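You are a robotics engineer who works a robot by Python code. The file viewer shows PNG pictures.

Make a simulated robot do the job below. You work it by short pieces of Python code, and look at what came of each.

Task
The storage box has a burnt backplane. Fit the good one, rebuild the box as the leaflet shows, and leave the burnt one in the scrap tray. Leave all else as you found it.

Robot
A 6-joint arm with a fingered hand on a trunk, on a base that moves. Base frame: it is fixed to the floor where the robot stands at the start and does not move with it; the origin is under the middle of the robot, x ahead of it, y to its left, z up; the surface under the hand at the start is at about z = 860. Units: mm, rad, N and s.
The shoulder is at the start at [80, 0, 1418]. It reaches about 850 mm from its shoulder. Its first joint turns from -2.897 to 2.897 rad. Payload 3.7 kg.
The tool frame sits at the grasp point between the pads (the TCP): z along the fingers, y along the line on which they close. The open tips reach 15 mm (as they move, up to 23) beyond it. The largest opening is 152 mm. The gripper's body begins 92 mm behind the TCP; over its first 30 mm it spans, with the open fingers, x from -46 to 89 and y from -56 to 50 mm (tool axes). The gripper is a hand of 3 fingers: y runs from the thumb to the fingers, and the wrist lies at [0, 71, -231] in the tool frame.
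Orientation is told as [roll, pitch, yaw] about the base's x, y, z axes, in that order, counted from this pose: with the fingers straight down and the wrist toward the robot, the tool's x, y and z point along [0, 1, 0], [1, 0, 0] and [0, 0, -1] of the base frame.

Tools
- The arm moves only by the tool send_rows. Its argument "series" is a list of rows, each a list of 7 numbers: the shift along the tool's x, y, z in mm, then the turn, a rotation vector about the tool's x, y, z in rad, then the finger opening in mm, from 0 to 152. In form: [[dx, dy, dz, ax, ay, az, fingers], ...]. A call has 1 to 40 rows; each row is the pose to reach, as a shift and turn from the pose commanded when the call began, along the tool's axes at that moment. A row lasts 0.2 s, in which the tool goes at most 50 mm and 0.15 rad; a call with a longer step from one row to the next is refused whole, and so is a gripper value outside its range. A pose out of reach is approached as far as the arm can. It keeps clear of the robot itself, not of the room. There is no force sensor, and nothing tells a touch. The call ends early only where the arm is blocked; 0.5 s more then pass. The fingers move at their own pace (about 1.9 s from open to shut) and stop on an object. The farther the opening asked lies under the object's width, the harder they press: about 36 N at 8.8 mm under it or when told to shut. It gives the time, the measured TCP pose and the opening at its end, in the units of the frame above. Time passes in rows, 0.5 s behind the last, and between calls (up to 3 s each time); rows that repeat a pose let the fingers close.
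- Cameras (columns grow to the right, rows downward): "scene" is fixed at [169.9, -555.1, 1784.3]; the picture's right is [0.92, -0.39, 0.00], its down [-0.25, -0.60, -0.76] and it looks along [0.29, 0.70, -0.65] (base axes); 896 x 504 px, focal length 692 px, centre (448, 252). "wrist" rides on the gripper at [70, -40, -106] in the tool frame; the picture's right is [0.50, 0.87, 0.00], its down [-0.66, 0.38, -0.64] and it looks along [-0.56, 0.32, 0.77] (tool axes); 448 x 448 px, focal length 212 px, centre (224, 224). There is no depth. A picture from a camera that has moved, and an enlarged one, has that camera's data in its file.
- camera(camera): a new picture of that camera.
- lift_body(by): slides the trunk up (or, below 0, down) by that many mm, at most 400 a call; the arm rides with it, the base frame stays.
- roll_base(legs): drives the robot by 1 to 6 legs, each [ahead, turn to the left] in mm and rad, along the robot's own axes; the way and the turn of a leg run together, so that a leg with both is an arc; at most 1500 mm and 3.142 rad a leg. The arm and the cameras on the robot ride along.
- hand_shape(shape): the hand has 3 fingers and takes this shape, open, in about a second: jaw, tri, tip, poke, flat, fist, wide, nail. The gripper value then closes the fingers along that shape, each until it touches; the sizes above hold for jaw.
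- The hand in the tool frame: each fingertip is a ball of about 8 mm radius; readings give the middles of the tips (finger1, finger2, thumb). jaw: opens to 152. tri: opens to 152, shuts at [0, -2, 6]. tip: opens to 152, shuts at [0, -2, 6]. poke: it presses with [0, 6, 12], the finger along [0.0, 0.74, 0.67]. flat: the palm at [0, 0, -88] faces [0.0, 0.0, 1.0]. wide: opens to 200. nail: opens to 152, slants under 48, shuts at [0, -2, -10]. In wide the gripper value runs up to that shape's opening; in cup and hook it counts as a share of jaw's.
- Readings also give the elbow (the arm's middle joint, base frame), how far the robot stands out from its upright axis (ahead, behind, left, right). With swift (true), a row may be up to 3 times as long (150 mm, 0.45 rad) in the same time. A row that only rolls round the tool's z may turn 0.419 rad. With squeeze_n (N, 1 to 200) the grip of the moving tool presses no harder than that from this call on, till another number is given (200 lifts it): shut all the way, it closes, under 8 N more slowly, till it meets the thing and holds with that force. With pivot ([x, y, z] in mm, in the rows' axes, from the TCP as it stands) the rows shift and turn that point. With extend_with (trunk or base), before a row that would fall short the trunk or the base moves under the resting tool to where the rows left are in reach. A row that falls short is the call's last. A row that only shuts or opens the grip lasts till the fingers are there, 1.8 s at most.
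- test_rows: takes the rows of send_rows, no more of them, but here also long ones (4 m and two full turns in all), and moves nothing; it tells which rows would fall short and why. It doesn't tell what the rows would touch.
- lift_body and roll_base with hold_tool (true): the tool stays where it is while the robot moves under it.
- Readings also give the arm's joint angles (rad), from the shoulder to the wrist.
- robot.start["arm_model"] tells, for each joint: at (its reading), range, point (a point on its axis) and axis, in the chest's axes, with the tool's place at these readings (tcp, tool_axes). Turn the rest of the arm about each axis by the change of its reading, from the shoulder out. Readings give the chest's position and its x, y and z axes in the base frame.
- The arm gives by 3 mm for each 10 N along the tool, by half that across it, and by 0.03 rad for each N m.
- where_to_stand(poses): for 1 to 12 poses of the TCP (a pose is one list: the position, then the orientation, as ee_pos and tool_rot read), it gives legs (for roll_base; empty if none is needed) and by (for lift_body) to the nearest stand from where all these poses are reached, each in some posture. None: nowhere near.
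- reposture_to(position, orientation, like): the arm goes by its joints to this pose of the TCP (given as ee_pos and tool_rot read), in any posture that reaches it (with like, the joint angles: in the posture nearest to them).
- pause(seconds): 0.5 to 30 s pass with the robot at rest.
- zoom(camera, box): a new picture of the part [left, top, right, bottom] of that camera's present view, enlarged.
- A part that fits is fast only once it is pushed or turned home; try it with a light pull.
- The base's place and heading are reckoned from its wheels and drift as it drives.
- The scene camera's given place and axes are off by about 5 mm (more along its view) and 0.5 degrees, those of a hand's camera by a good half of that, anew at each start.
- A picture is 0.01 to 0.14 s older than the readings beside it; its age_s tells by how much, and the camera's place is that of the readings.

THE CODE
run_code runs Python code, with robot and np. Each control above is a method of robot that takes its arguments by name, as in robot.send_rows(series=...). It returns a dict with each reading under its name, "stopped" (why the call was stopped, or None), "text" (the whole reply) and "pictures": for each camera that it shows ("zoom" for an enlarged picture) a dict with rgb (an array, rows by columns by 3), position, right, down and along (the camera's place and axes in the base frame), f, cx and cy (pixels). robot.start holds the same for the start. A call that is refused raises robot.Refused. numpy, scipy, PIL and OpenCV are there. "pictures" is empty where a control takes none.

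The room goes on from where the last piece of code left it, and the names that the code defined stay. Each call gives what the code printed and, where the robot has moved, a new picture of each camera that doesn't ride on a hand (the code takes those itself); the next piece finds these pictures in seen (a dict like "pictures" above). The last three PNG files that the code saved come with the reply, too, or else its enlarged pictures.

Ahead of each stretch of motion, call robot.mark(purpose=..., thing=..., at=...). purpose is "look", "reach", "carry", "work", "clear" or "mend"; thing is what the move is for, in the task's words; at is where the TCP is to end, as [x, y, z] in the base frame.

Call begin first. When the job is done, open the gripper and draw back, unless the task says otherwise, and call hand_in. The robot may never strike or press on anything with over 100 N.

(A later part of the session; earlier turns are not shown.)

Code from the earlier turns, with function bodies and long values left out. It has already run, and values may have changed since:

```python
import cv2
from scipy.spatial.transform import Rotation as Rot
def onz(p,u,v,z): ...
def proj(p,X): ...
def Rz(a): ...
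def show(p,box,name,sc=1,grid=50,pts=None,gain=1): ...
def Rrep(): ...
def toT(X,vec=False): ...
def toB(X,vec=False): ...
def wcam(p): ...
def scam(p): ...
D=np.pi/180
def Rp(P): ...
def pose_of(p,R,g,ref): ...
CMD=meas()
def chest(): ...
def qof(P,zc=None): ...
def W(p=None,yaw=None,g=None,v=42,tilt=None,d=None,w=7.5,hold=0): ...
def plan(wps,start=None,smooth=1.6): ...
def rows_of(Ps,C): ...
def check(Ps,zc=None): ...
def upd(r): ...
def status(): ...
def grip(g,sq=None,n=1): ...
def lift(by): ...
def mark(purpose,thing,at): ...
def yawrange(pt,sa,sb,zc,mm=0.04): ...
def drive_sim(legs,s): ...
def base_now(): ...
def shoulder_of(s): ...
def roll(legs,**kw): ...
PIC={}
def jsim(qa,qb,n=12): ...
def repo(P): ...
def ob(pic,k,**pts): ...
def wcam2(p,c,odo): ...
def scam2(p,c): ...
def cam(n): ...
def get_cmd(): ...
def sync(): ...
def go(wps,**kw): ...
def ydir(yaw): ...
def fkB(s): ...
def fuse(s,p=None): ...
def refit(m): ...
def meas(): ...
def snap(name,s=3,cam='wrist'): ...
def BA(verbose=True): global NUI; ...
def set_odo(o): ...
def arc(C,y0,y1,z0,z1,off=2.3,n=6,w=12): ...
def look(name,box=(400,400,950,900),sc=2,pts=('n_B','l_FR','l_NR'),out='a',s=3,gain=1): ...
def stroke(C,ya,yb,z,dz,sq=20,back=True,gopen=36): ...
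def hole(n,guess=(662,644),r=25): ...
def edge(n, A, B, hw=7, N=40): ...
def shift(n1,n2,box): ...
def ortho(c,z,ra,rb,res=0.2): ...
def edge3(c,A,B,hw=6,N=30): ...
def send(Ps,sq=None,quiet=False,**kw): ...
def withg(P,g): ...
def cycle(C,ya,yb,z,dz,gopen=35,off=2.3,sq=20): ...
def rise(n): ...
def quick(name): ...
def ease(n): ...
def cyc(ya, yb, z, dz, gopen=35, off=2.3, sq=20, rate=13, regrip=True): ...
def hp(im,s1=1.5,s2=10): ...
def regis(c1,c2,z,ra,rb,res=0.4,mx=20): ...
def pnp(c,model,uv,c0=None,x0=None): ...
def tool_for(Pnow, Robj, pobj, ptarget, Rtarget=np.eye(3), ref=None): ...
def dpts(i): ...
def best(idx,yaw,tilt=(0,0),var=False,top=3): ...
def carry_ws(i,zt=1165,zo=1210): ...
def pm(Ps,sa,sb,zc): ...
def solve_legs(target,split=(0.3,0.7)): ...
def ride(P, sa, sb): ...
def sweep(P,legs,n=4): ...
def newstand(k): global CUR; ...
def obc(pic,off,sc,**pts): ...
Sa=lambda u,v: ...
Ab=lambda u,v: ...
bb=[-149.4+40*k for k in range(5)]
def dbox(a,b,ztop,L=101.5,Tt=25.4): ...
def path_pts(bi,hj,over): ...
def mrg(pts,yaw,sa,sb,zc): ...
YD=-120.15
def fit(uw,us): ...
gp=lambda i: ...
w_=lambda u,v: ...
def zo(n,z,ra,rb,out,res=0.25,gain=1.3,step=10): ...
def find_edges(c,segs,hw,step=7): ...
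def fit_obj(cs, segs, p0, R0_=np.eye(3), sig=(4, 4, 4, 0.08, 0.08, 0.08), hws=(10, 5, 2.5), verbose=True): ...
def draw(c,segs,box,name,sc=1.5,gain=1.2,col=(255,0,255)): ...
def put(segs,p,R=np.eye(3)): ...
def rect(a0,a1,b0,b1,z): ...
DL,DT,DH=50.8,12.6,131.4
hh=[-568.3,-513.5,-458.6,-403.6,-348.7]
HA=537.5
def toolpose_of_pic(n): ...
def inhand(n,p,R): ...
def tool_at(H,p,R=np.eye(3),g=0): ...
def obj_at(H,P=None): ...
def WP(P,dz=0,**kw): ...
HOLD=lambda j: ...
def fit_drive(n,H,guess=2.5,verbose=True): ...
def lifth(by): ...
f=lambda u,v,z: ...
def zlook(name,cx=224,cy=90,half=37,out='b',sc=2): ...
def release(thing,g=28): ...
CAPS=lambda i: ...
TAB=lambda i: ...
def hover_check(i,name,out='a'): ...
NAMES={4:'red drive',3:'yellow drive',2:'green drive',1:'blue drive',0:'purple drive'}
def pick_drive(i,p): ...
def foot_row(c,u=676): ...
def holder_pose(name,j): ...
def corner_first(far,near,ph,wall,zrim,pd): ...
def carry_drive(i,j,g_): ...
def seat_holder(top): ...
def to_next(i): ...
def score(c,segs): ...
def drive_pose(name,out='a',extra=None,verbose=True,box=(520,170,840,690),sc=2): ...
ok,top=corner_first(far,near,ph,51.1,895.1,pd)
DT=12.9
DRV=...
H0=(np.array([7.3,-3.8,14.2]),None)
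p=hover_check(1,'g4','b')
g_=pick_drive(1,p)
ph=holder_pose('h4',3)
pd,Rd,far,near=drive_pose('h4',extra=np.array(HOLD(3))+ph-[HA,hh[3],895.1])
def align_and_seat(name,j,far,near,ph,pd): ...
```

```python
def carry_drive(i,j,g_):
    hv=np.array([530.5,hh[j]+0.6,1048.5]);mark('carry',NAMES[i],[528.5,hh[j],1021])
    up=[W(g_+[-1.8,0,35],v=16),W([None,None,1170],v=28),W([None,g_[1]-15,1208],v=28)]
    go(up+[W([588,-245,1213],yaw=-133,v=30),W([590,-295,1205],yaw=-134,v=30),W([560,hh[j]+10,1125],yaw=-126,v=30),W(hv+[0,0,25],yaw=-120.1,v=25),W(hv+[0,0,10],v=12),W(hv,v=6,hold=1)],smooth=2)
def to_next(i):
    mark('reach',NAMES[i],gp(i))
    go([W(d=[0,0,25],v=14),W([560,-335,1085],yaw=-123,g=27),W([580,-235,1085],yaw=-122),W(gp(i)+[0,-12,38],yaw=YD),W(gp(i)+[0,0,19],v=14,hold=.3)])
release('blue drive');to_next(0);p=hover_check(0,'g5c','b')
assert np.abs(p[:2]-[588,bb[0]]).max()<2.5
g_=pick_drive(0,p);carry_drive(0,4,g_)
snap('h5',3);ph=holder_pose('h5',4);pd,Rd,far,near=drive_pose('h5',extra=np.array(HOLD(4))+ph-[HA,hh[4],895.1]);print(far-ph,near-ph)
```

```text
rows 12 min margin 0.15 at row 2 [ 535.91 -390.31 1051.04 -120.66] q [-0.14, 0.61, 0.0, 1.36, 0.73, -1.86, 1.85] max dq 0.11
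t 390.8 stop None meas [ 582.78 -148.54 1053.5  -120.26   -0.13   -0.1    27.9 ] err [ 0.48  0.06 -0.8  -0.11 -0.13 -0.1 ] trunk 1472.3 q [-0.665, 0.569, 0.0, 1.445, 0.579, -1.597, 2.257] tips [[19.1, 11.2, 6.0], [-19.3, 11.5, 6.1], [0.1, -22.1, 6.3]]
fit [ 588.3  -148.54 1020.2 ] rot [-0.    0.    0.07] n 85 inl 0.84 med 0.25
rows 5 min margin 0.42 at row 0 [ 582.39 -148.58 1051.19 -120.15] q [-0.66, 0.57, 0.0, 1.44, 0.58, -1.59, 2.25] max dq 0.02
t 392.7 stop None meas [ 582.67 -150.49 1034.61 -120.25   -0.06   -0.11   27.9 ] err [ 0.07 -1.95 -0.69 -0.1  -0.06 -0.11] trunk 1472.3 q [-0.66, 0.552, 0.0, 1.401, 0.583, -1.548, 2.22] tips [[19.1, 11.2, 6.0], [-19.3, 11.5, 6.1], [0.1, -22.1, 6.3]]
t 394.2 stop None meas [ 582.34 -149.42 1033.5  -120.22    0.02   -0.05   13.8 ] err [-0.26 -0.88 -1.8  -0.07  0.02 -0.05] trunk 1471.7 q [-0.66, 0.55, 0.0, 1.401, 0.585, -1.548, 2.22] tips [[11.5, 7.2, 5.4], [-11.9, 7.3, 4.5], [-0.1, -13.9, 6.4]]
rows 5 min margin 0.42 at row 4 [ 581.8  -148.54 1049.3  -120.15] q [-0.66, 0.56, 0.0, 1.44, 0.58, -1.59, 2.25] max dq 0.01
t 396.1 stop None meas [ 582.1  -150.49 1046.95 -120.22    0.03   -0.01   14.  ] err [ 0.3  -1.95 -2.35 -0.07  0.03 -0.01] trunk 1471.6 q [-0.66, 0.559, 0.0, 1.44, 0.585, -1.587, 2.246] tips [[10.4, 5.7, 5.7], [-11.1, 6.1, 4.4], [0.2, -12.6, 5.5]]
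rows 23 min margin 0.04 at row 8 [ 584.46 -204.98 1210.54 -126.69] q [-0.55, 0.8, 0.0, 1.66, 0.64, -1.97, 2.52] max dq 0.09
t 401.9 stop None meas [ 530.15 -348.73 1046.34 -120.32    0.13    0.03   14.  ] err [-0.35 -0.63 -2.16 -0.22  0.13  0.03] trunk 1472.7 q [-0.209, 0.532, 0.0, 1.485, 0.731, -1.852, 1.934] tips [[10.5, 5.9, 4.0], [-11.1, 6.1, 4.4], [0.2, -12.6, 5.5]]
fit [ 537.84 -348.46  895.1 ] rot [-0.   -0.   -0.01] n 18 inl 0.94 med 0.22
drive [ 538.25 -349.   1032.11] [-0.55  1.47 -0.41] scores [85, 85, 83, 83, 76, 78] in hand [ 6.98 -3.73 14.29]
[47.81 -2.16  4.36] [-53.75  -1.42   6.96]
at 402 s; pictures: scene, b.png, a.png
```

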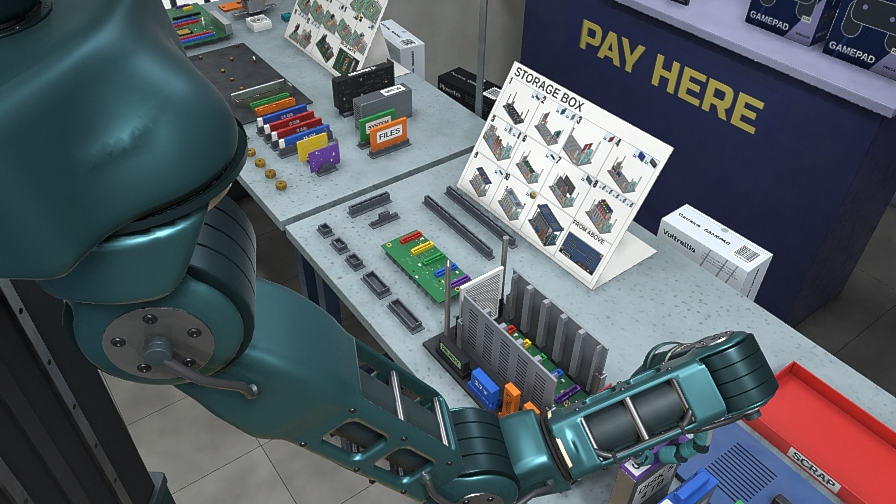

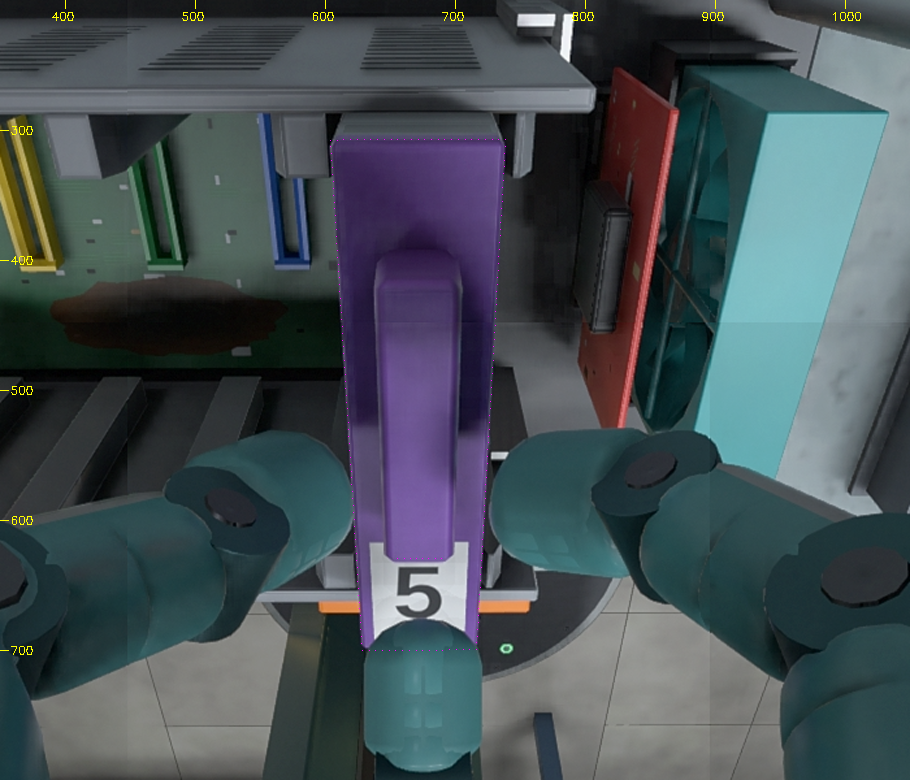

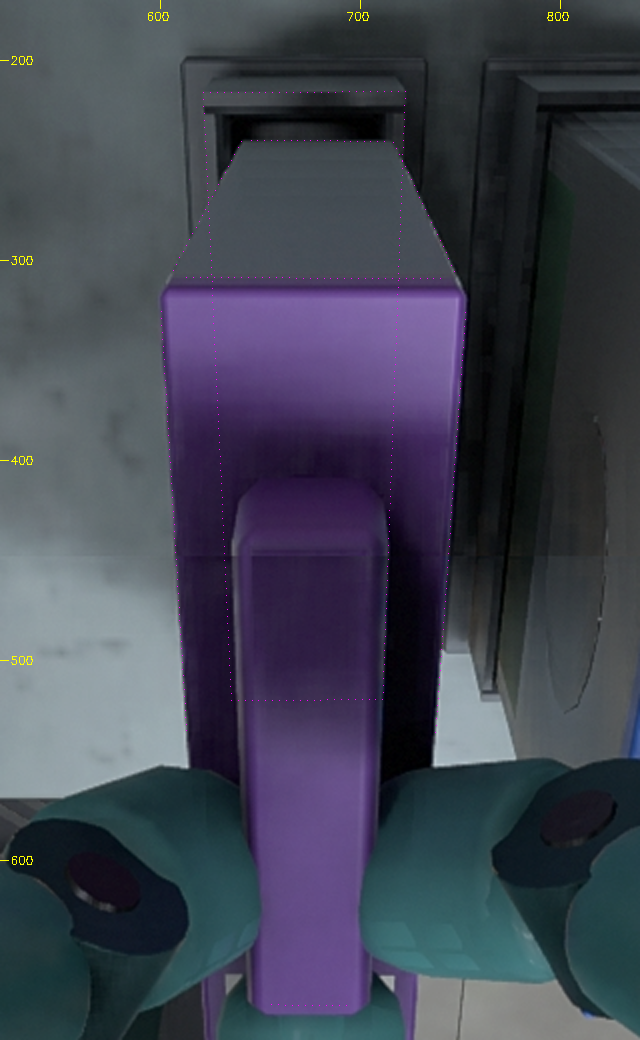

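```python
align_and_seat('h5',4,far,near,ph,pd)
cz=zlook('z',cy=110,half=56,out='b',sc=1.5)
MS3=snap('S3',4,'scene');show(MS3,[1650,950,2550,1750],'a',sc=1.6,grid=100,gain=1.4)
show(MS3,[1650,700,2150,1100],'c',sc=2.6,grid=100,gain=1.4)
```

```text
rows 3 min margin 0.15 at row 0 [ 530.4  -347.32 1048.33 -120.1 ] q [-0.21, 0.53, 0.0, 1.49, 0.73, -1.85, 1.94] max dq 0.00
t 403.0 stop None meas [ 530.48 -346.55 1046.5  -120.3     0.14    0.06   13.9 ] err [ 0.19 -0.13 -1.64 -0.2   0.14  0.06] trunk 1472.7 q [-0.215, 0.531, 0.0, 1.487, 0.73, -1.85, 1.939] tips [[10.5, 5.9, 4.0], [-11.1, 6.1, 4.4], [0.2, -12.6, 5.5]]
fit [ 537.54 -348.61  895.1 ] rot [-0.   -0.   -0.01] n 19 inl 0.89 med 0.26
drive [ 538.8  -346.9  1032.79] [-0.43  1.46 -0.34] scores [83, 83, 84, 84, 77, 78] in hand [ 7.04 -3.78 13.96]
[48.69  0.42  5.04] [-52.88   1.04   7.64]
rows 7 min margin 0.15 at row 0 [ 529.48 -346.86 1046.83 -120.1 ] q [-0.21, 0.53, 0.0, 1.49, 0.73, -1.85, 1.94] max dq 0.01
t 404.9 stop None meas [ 536.06 -347.63 1033.82 -120.26    0.1     0.13   13.9 ] err [ 1.66 -0.63 -1.28 -0.16  0.1   0.13] trunk 1472.7 q [-0.218, 0.536, 0.0, 1.428, 0.719, -1.808, 1.904] tips [[10.5, 5.9, 4.0], [-11.1, 6.1, 4.4], [0.2, -12.6, 5.5]]
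True [ 529.03 -348.14]
rows 4 min margin 0.19 at row 1 [ 529.94 -347.95 1031.75 -120.1 ] q [-0.21, 0.52, 0.0, 1.45, 0.72, -1.82, 1.9] max dq 0.01
t 406.2 stop None meas [ 529.06 -347.8  1024.11 -120.21    0.11   -0.03   13.9 ] err [ 0.03  0.34 -1.89 -0.11  0.11 -0.03] trunk 1472.7 q [-0.211, 0.508, 0.0, 1.438, 0.719, -1.798, 1.885] tips [[10.5, 5.9, 4.0], [-11.1, 6.1, 4.4], [0.2, -12.6, 5.5]]
rows 3 min margin 0.21 at row 0 [ 529.03 -348.14 1023.93 -120.1 ] q [-0.21, 0.51, 0.0, 1.44, 0.72, -1.8, 1.88] max dq 0.01
t 407.3 stop None meas [ 528.48 -347.97 1019.59 -120.29    0.05   -0.19   14.  ] err [-0.54  0.17  0.39 -0.19  0.05 -0.19] trunk 1473.7 q [-0.209, 0.503, 0.0, 1.428, 0.717, -1.785, 1.873] tips [[10.5, 5.9, 4.0], [-11.1, 6.1, 4.4], [0.2, -12.6, 5.5]]
at 407 s; pictures: scene, b.png, a.png, c.png
```

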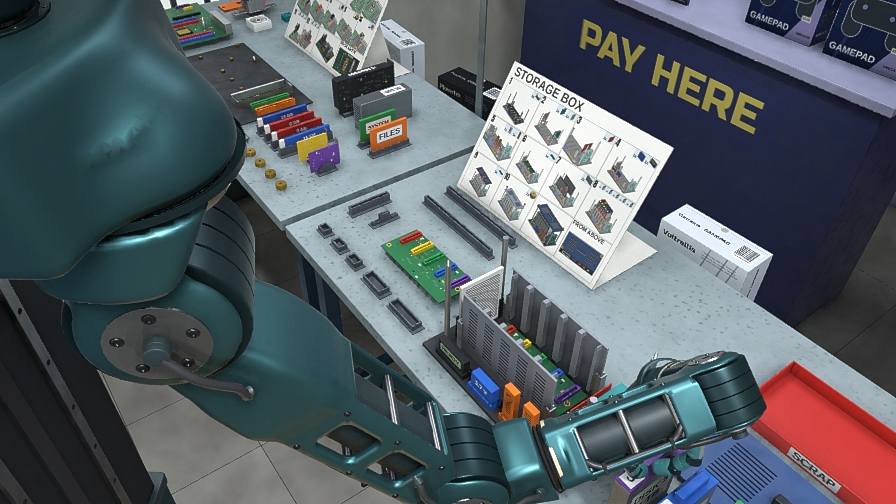

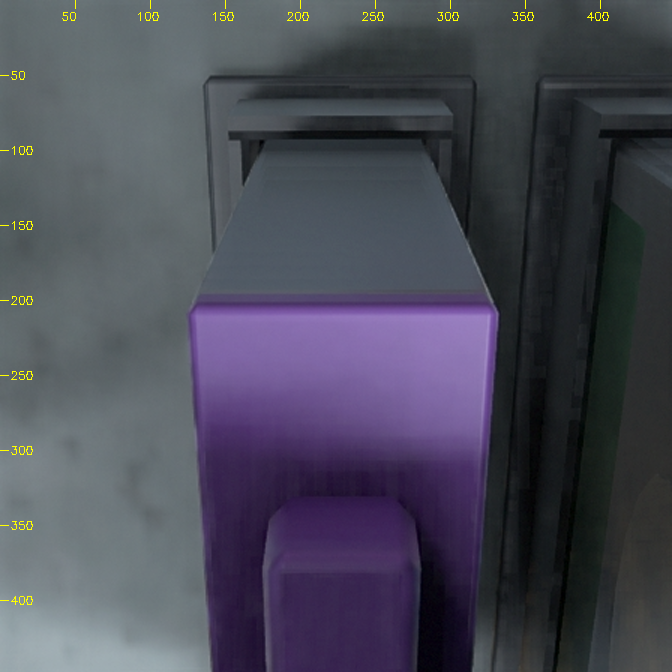

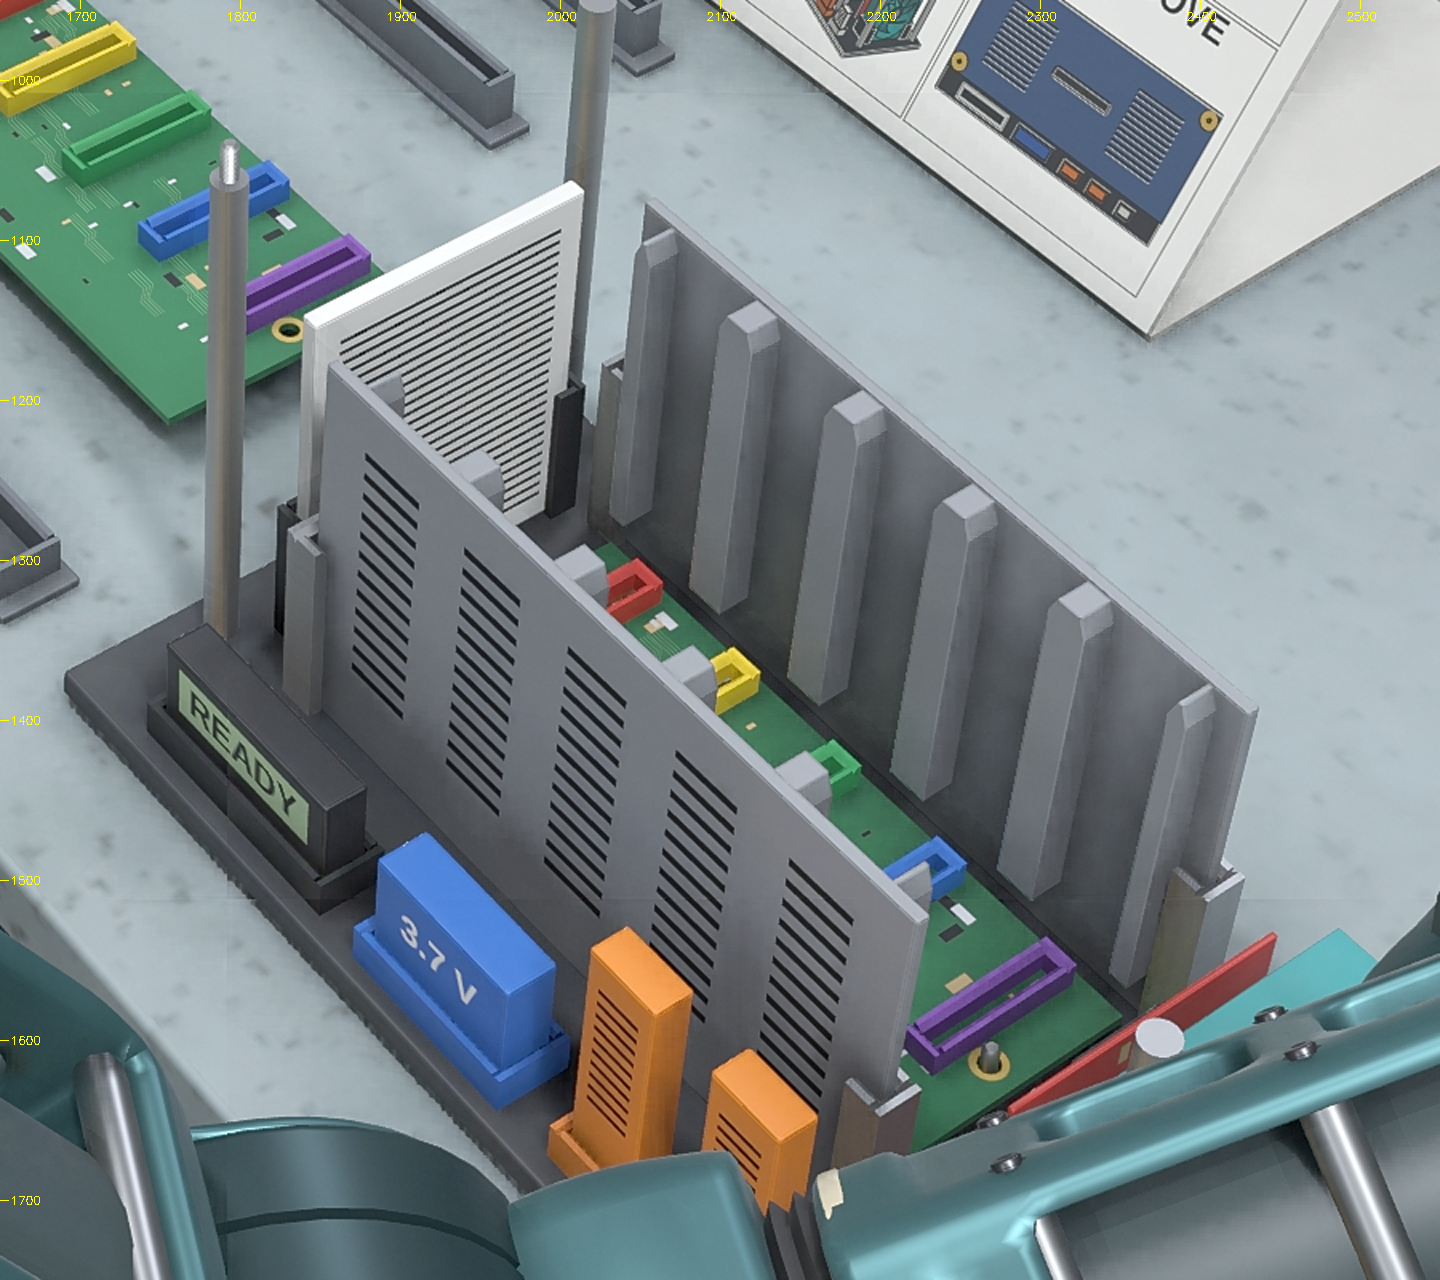

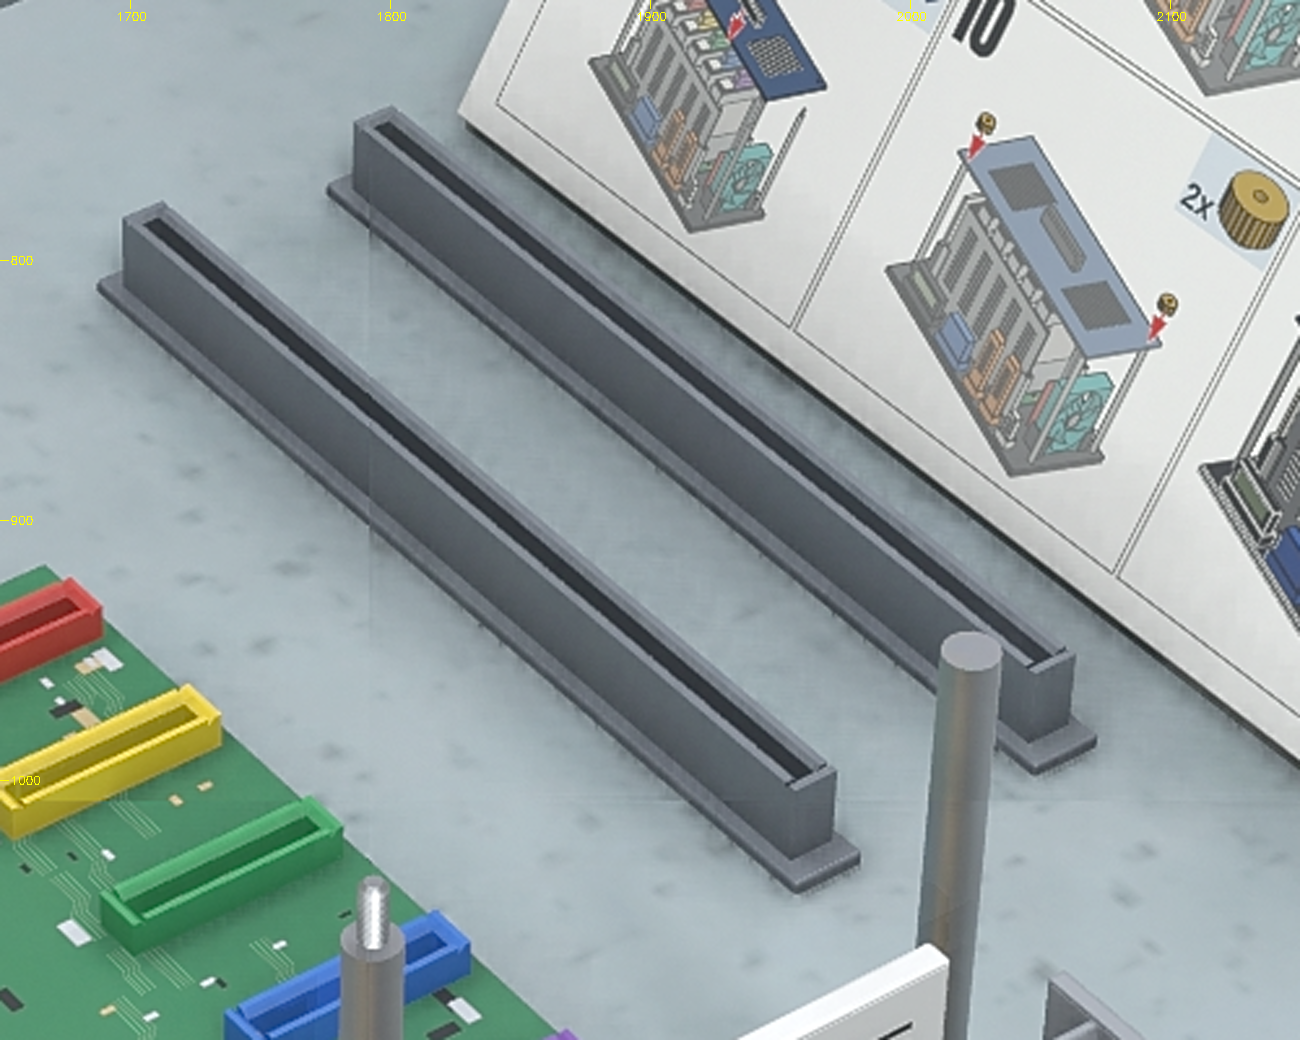

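```python
import inspect
from PIL import Image
Image.fromarray(PIC['S3']['rgb']).save('a.png')
Image.fromarray(PIC['L0']['rgb']).save('b.png')
print(PIC['S3']['rgb'].shape,PIC['L0']['rgb'].shape)
```

```text
(2016, 3584, 3) (1792, 1792, 3)
at 407 s; pictures: b.png
```

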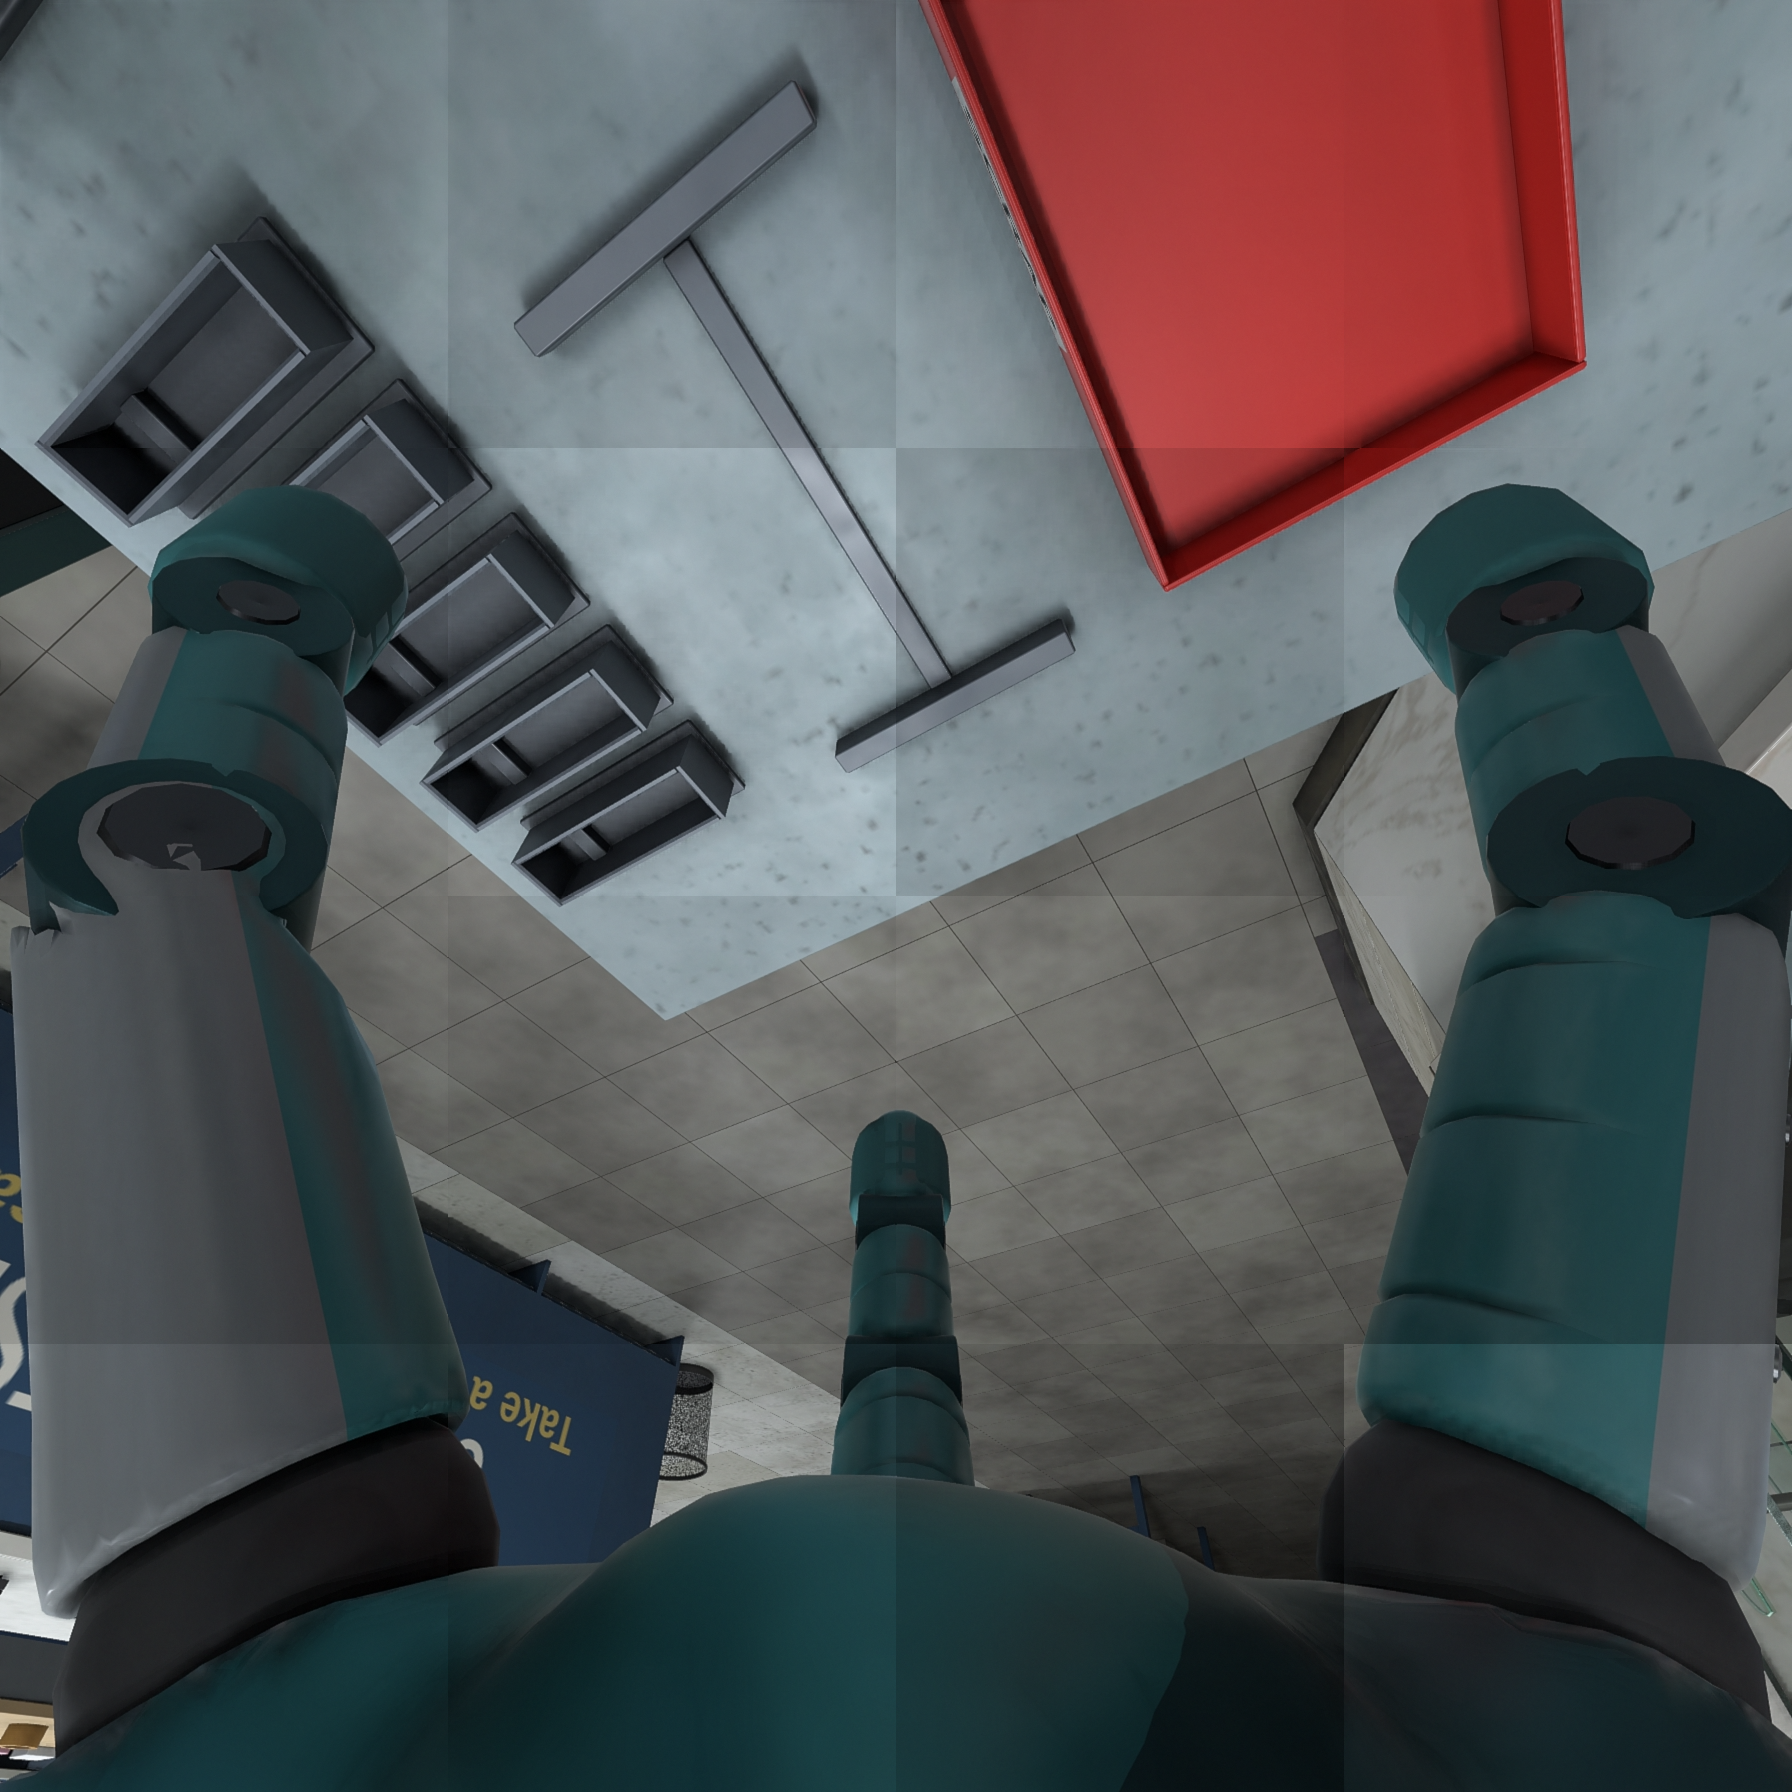

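```python
import os
m=PIC['S3']
show(m,(0,0,3584,2016),'a',sc=0.5,grid=200)
c=cam('S3')
print(proj(c,[[588,-90,900],[760,310,880],[600,240,880],[880,-450,880],[850,220,1000]]))
os.remove('b.png')
```

```text
[[2143.16 1476.38]
 [1873.61  868.96]
 [1701.54 1059.99]
 [3341.23 1757.29]
 [2137.07  703.81]]
at 407 s; pictures: a.png
```

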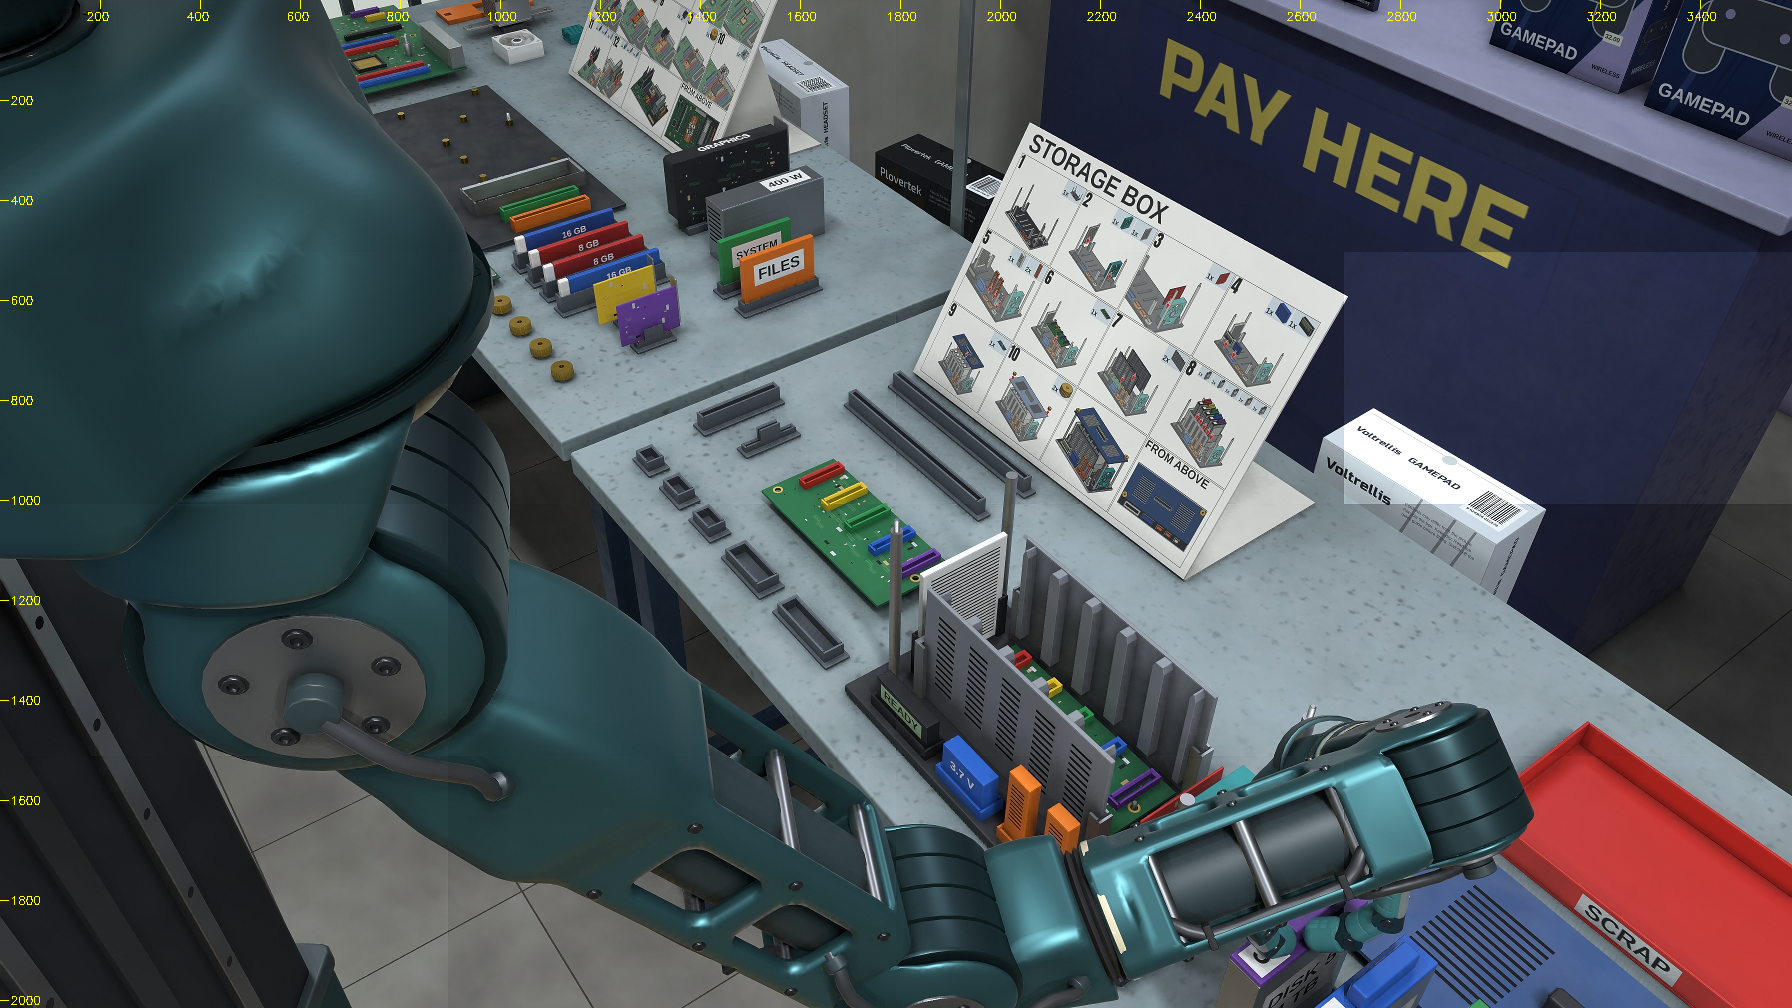

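```python
show(m,(1680,930,2560,1760),'a',sc=1.8,grid=100,gain=1.2)
show(m,(1480,700,2120,1240),'b',sc=2.5,grid=100,gain=1.2)
p1=robot.zoom(camera='scene',box=[500,140,600,215])['pictures']['zoom']
im=cv2.resize(p1['rgb'],None,fx=2,fy=2,interpolation=cv2.INTER_CUBIC);Image.fromarray(im).save('c.png');print(im.shape)
```

```text
(1008, 1792, 3)
at 407 s; pictures: a.png, b.png, c.png
```

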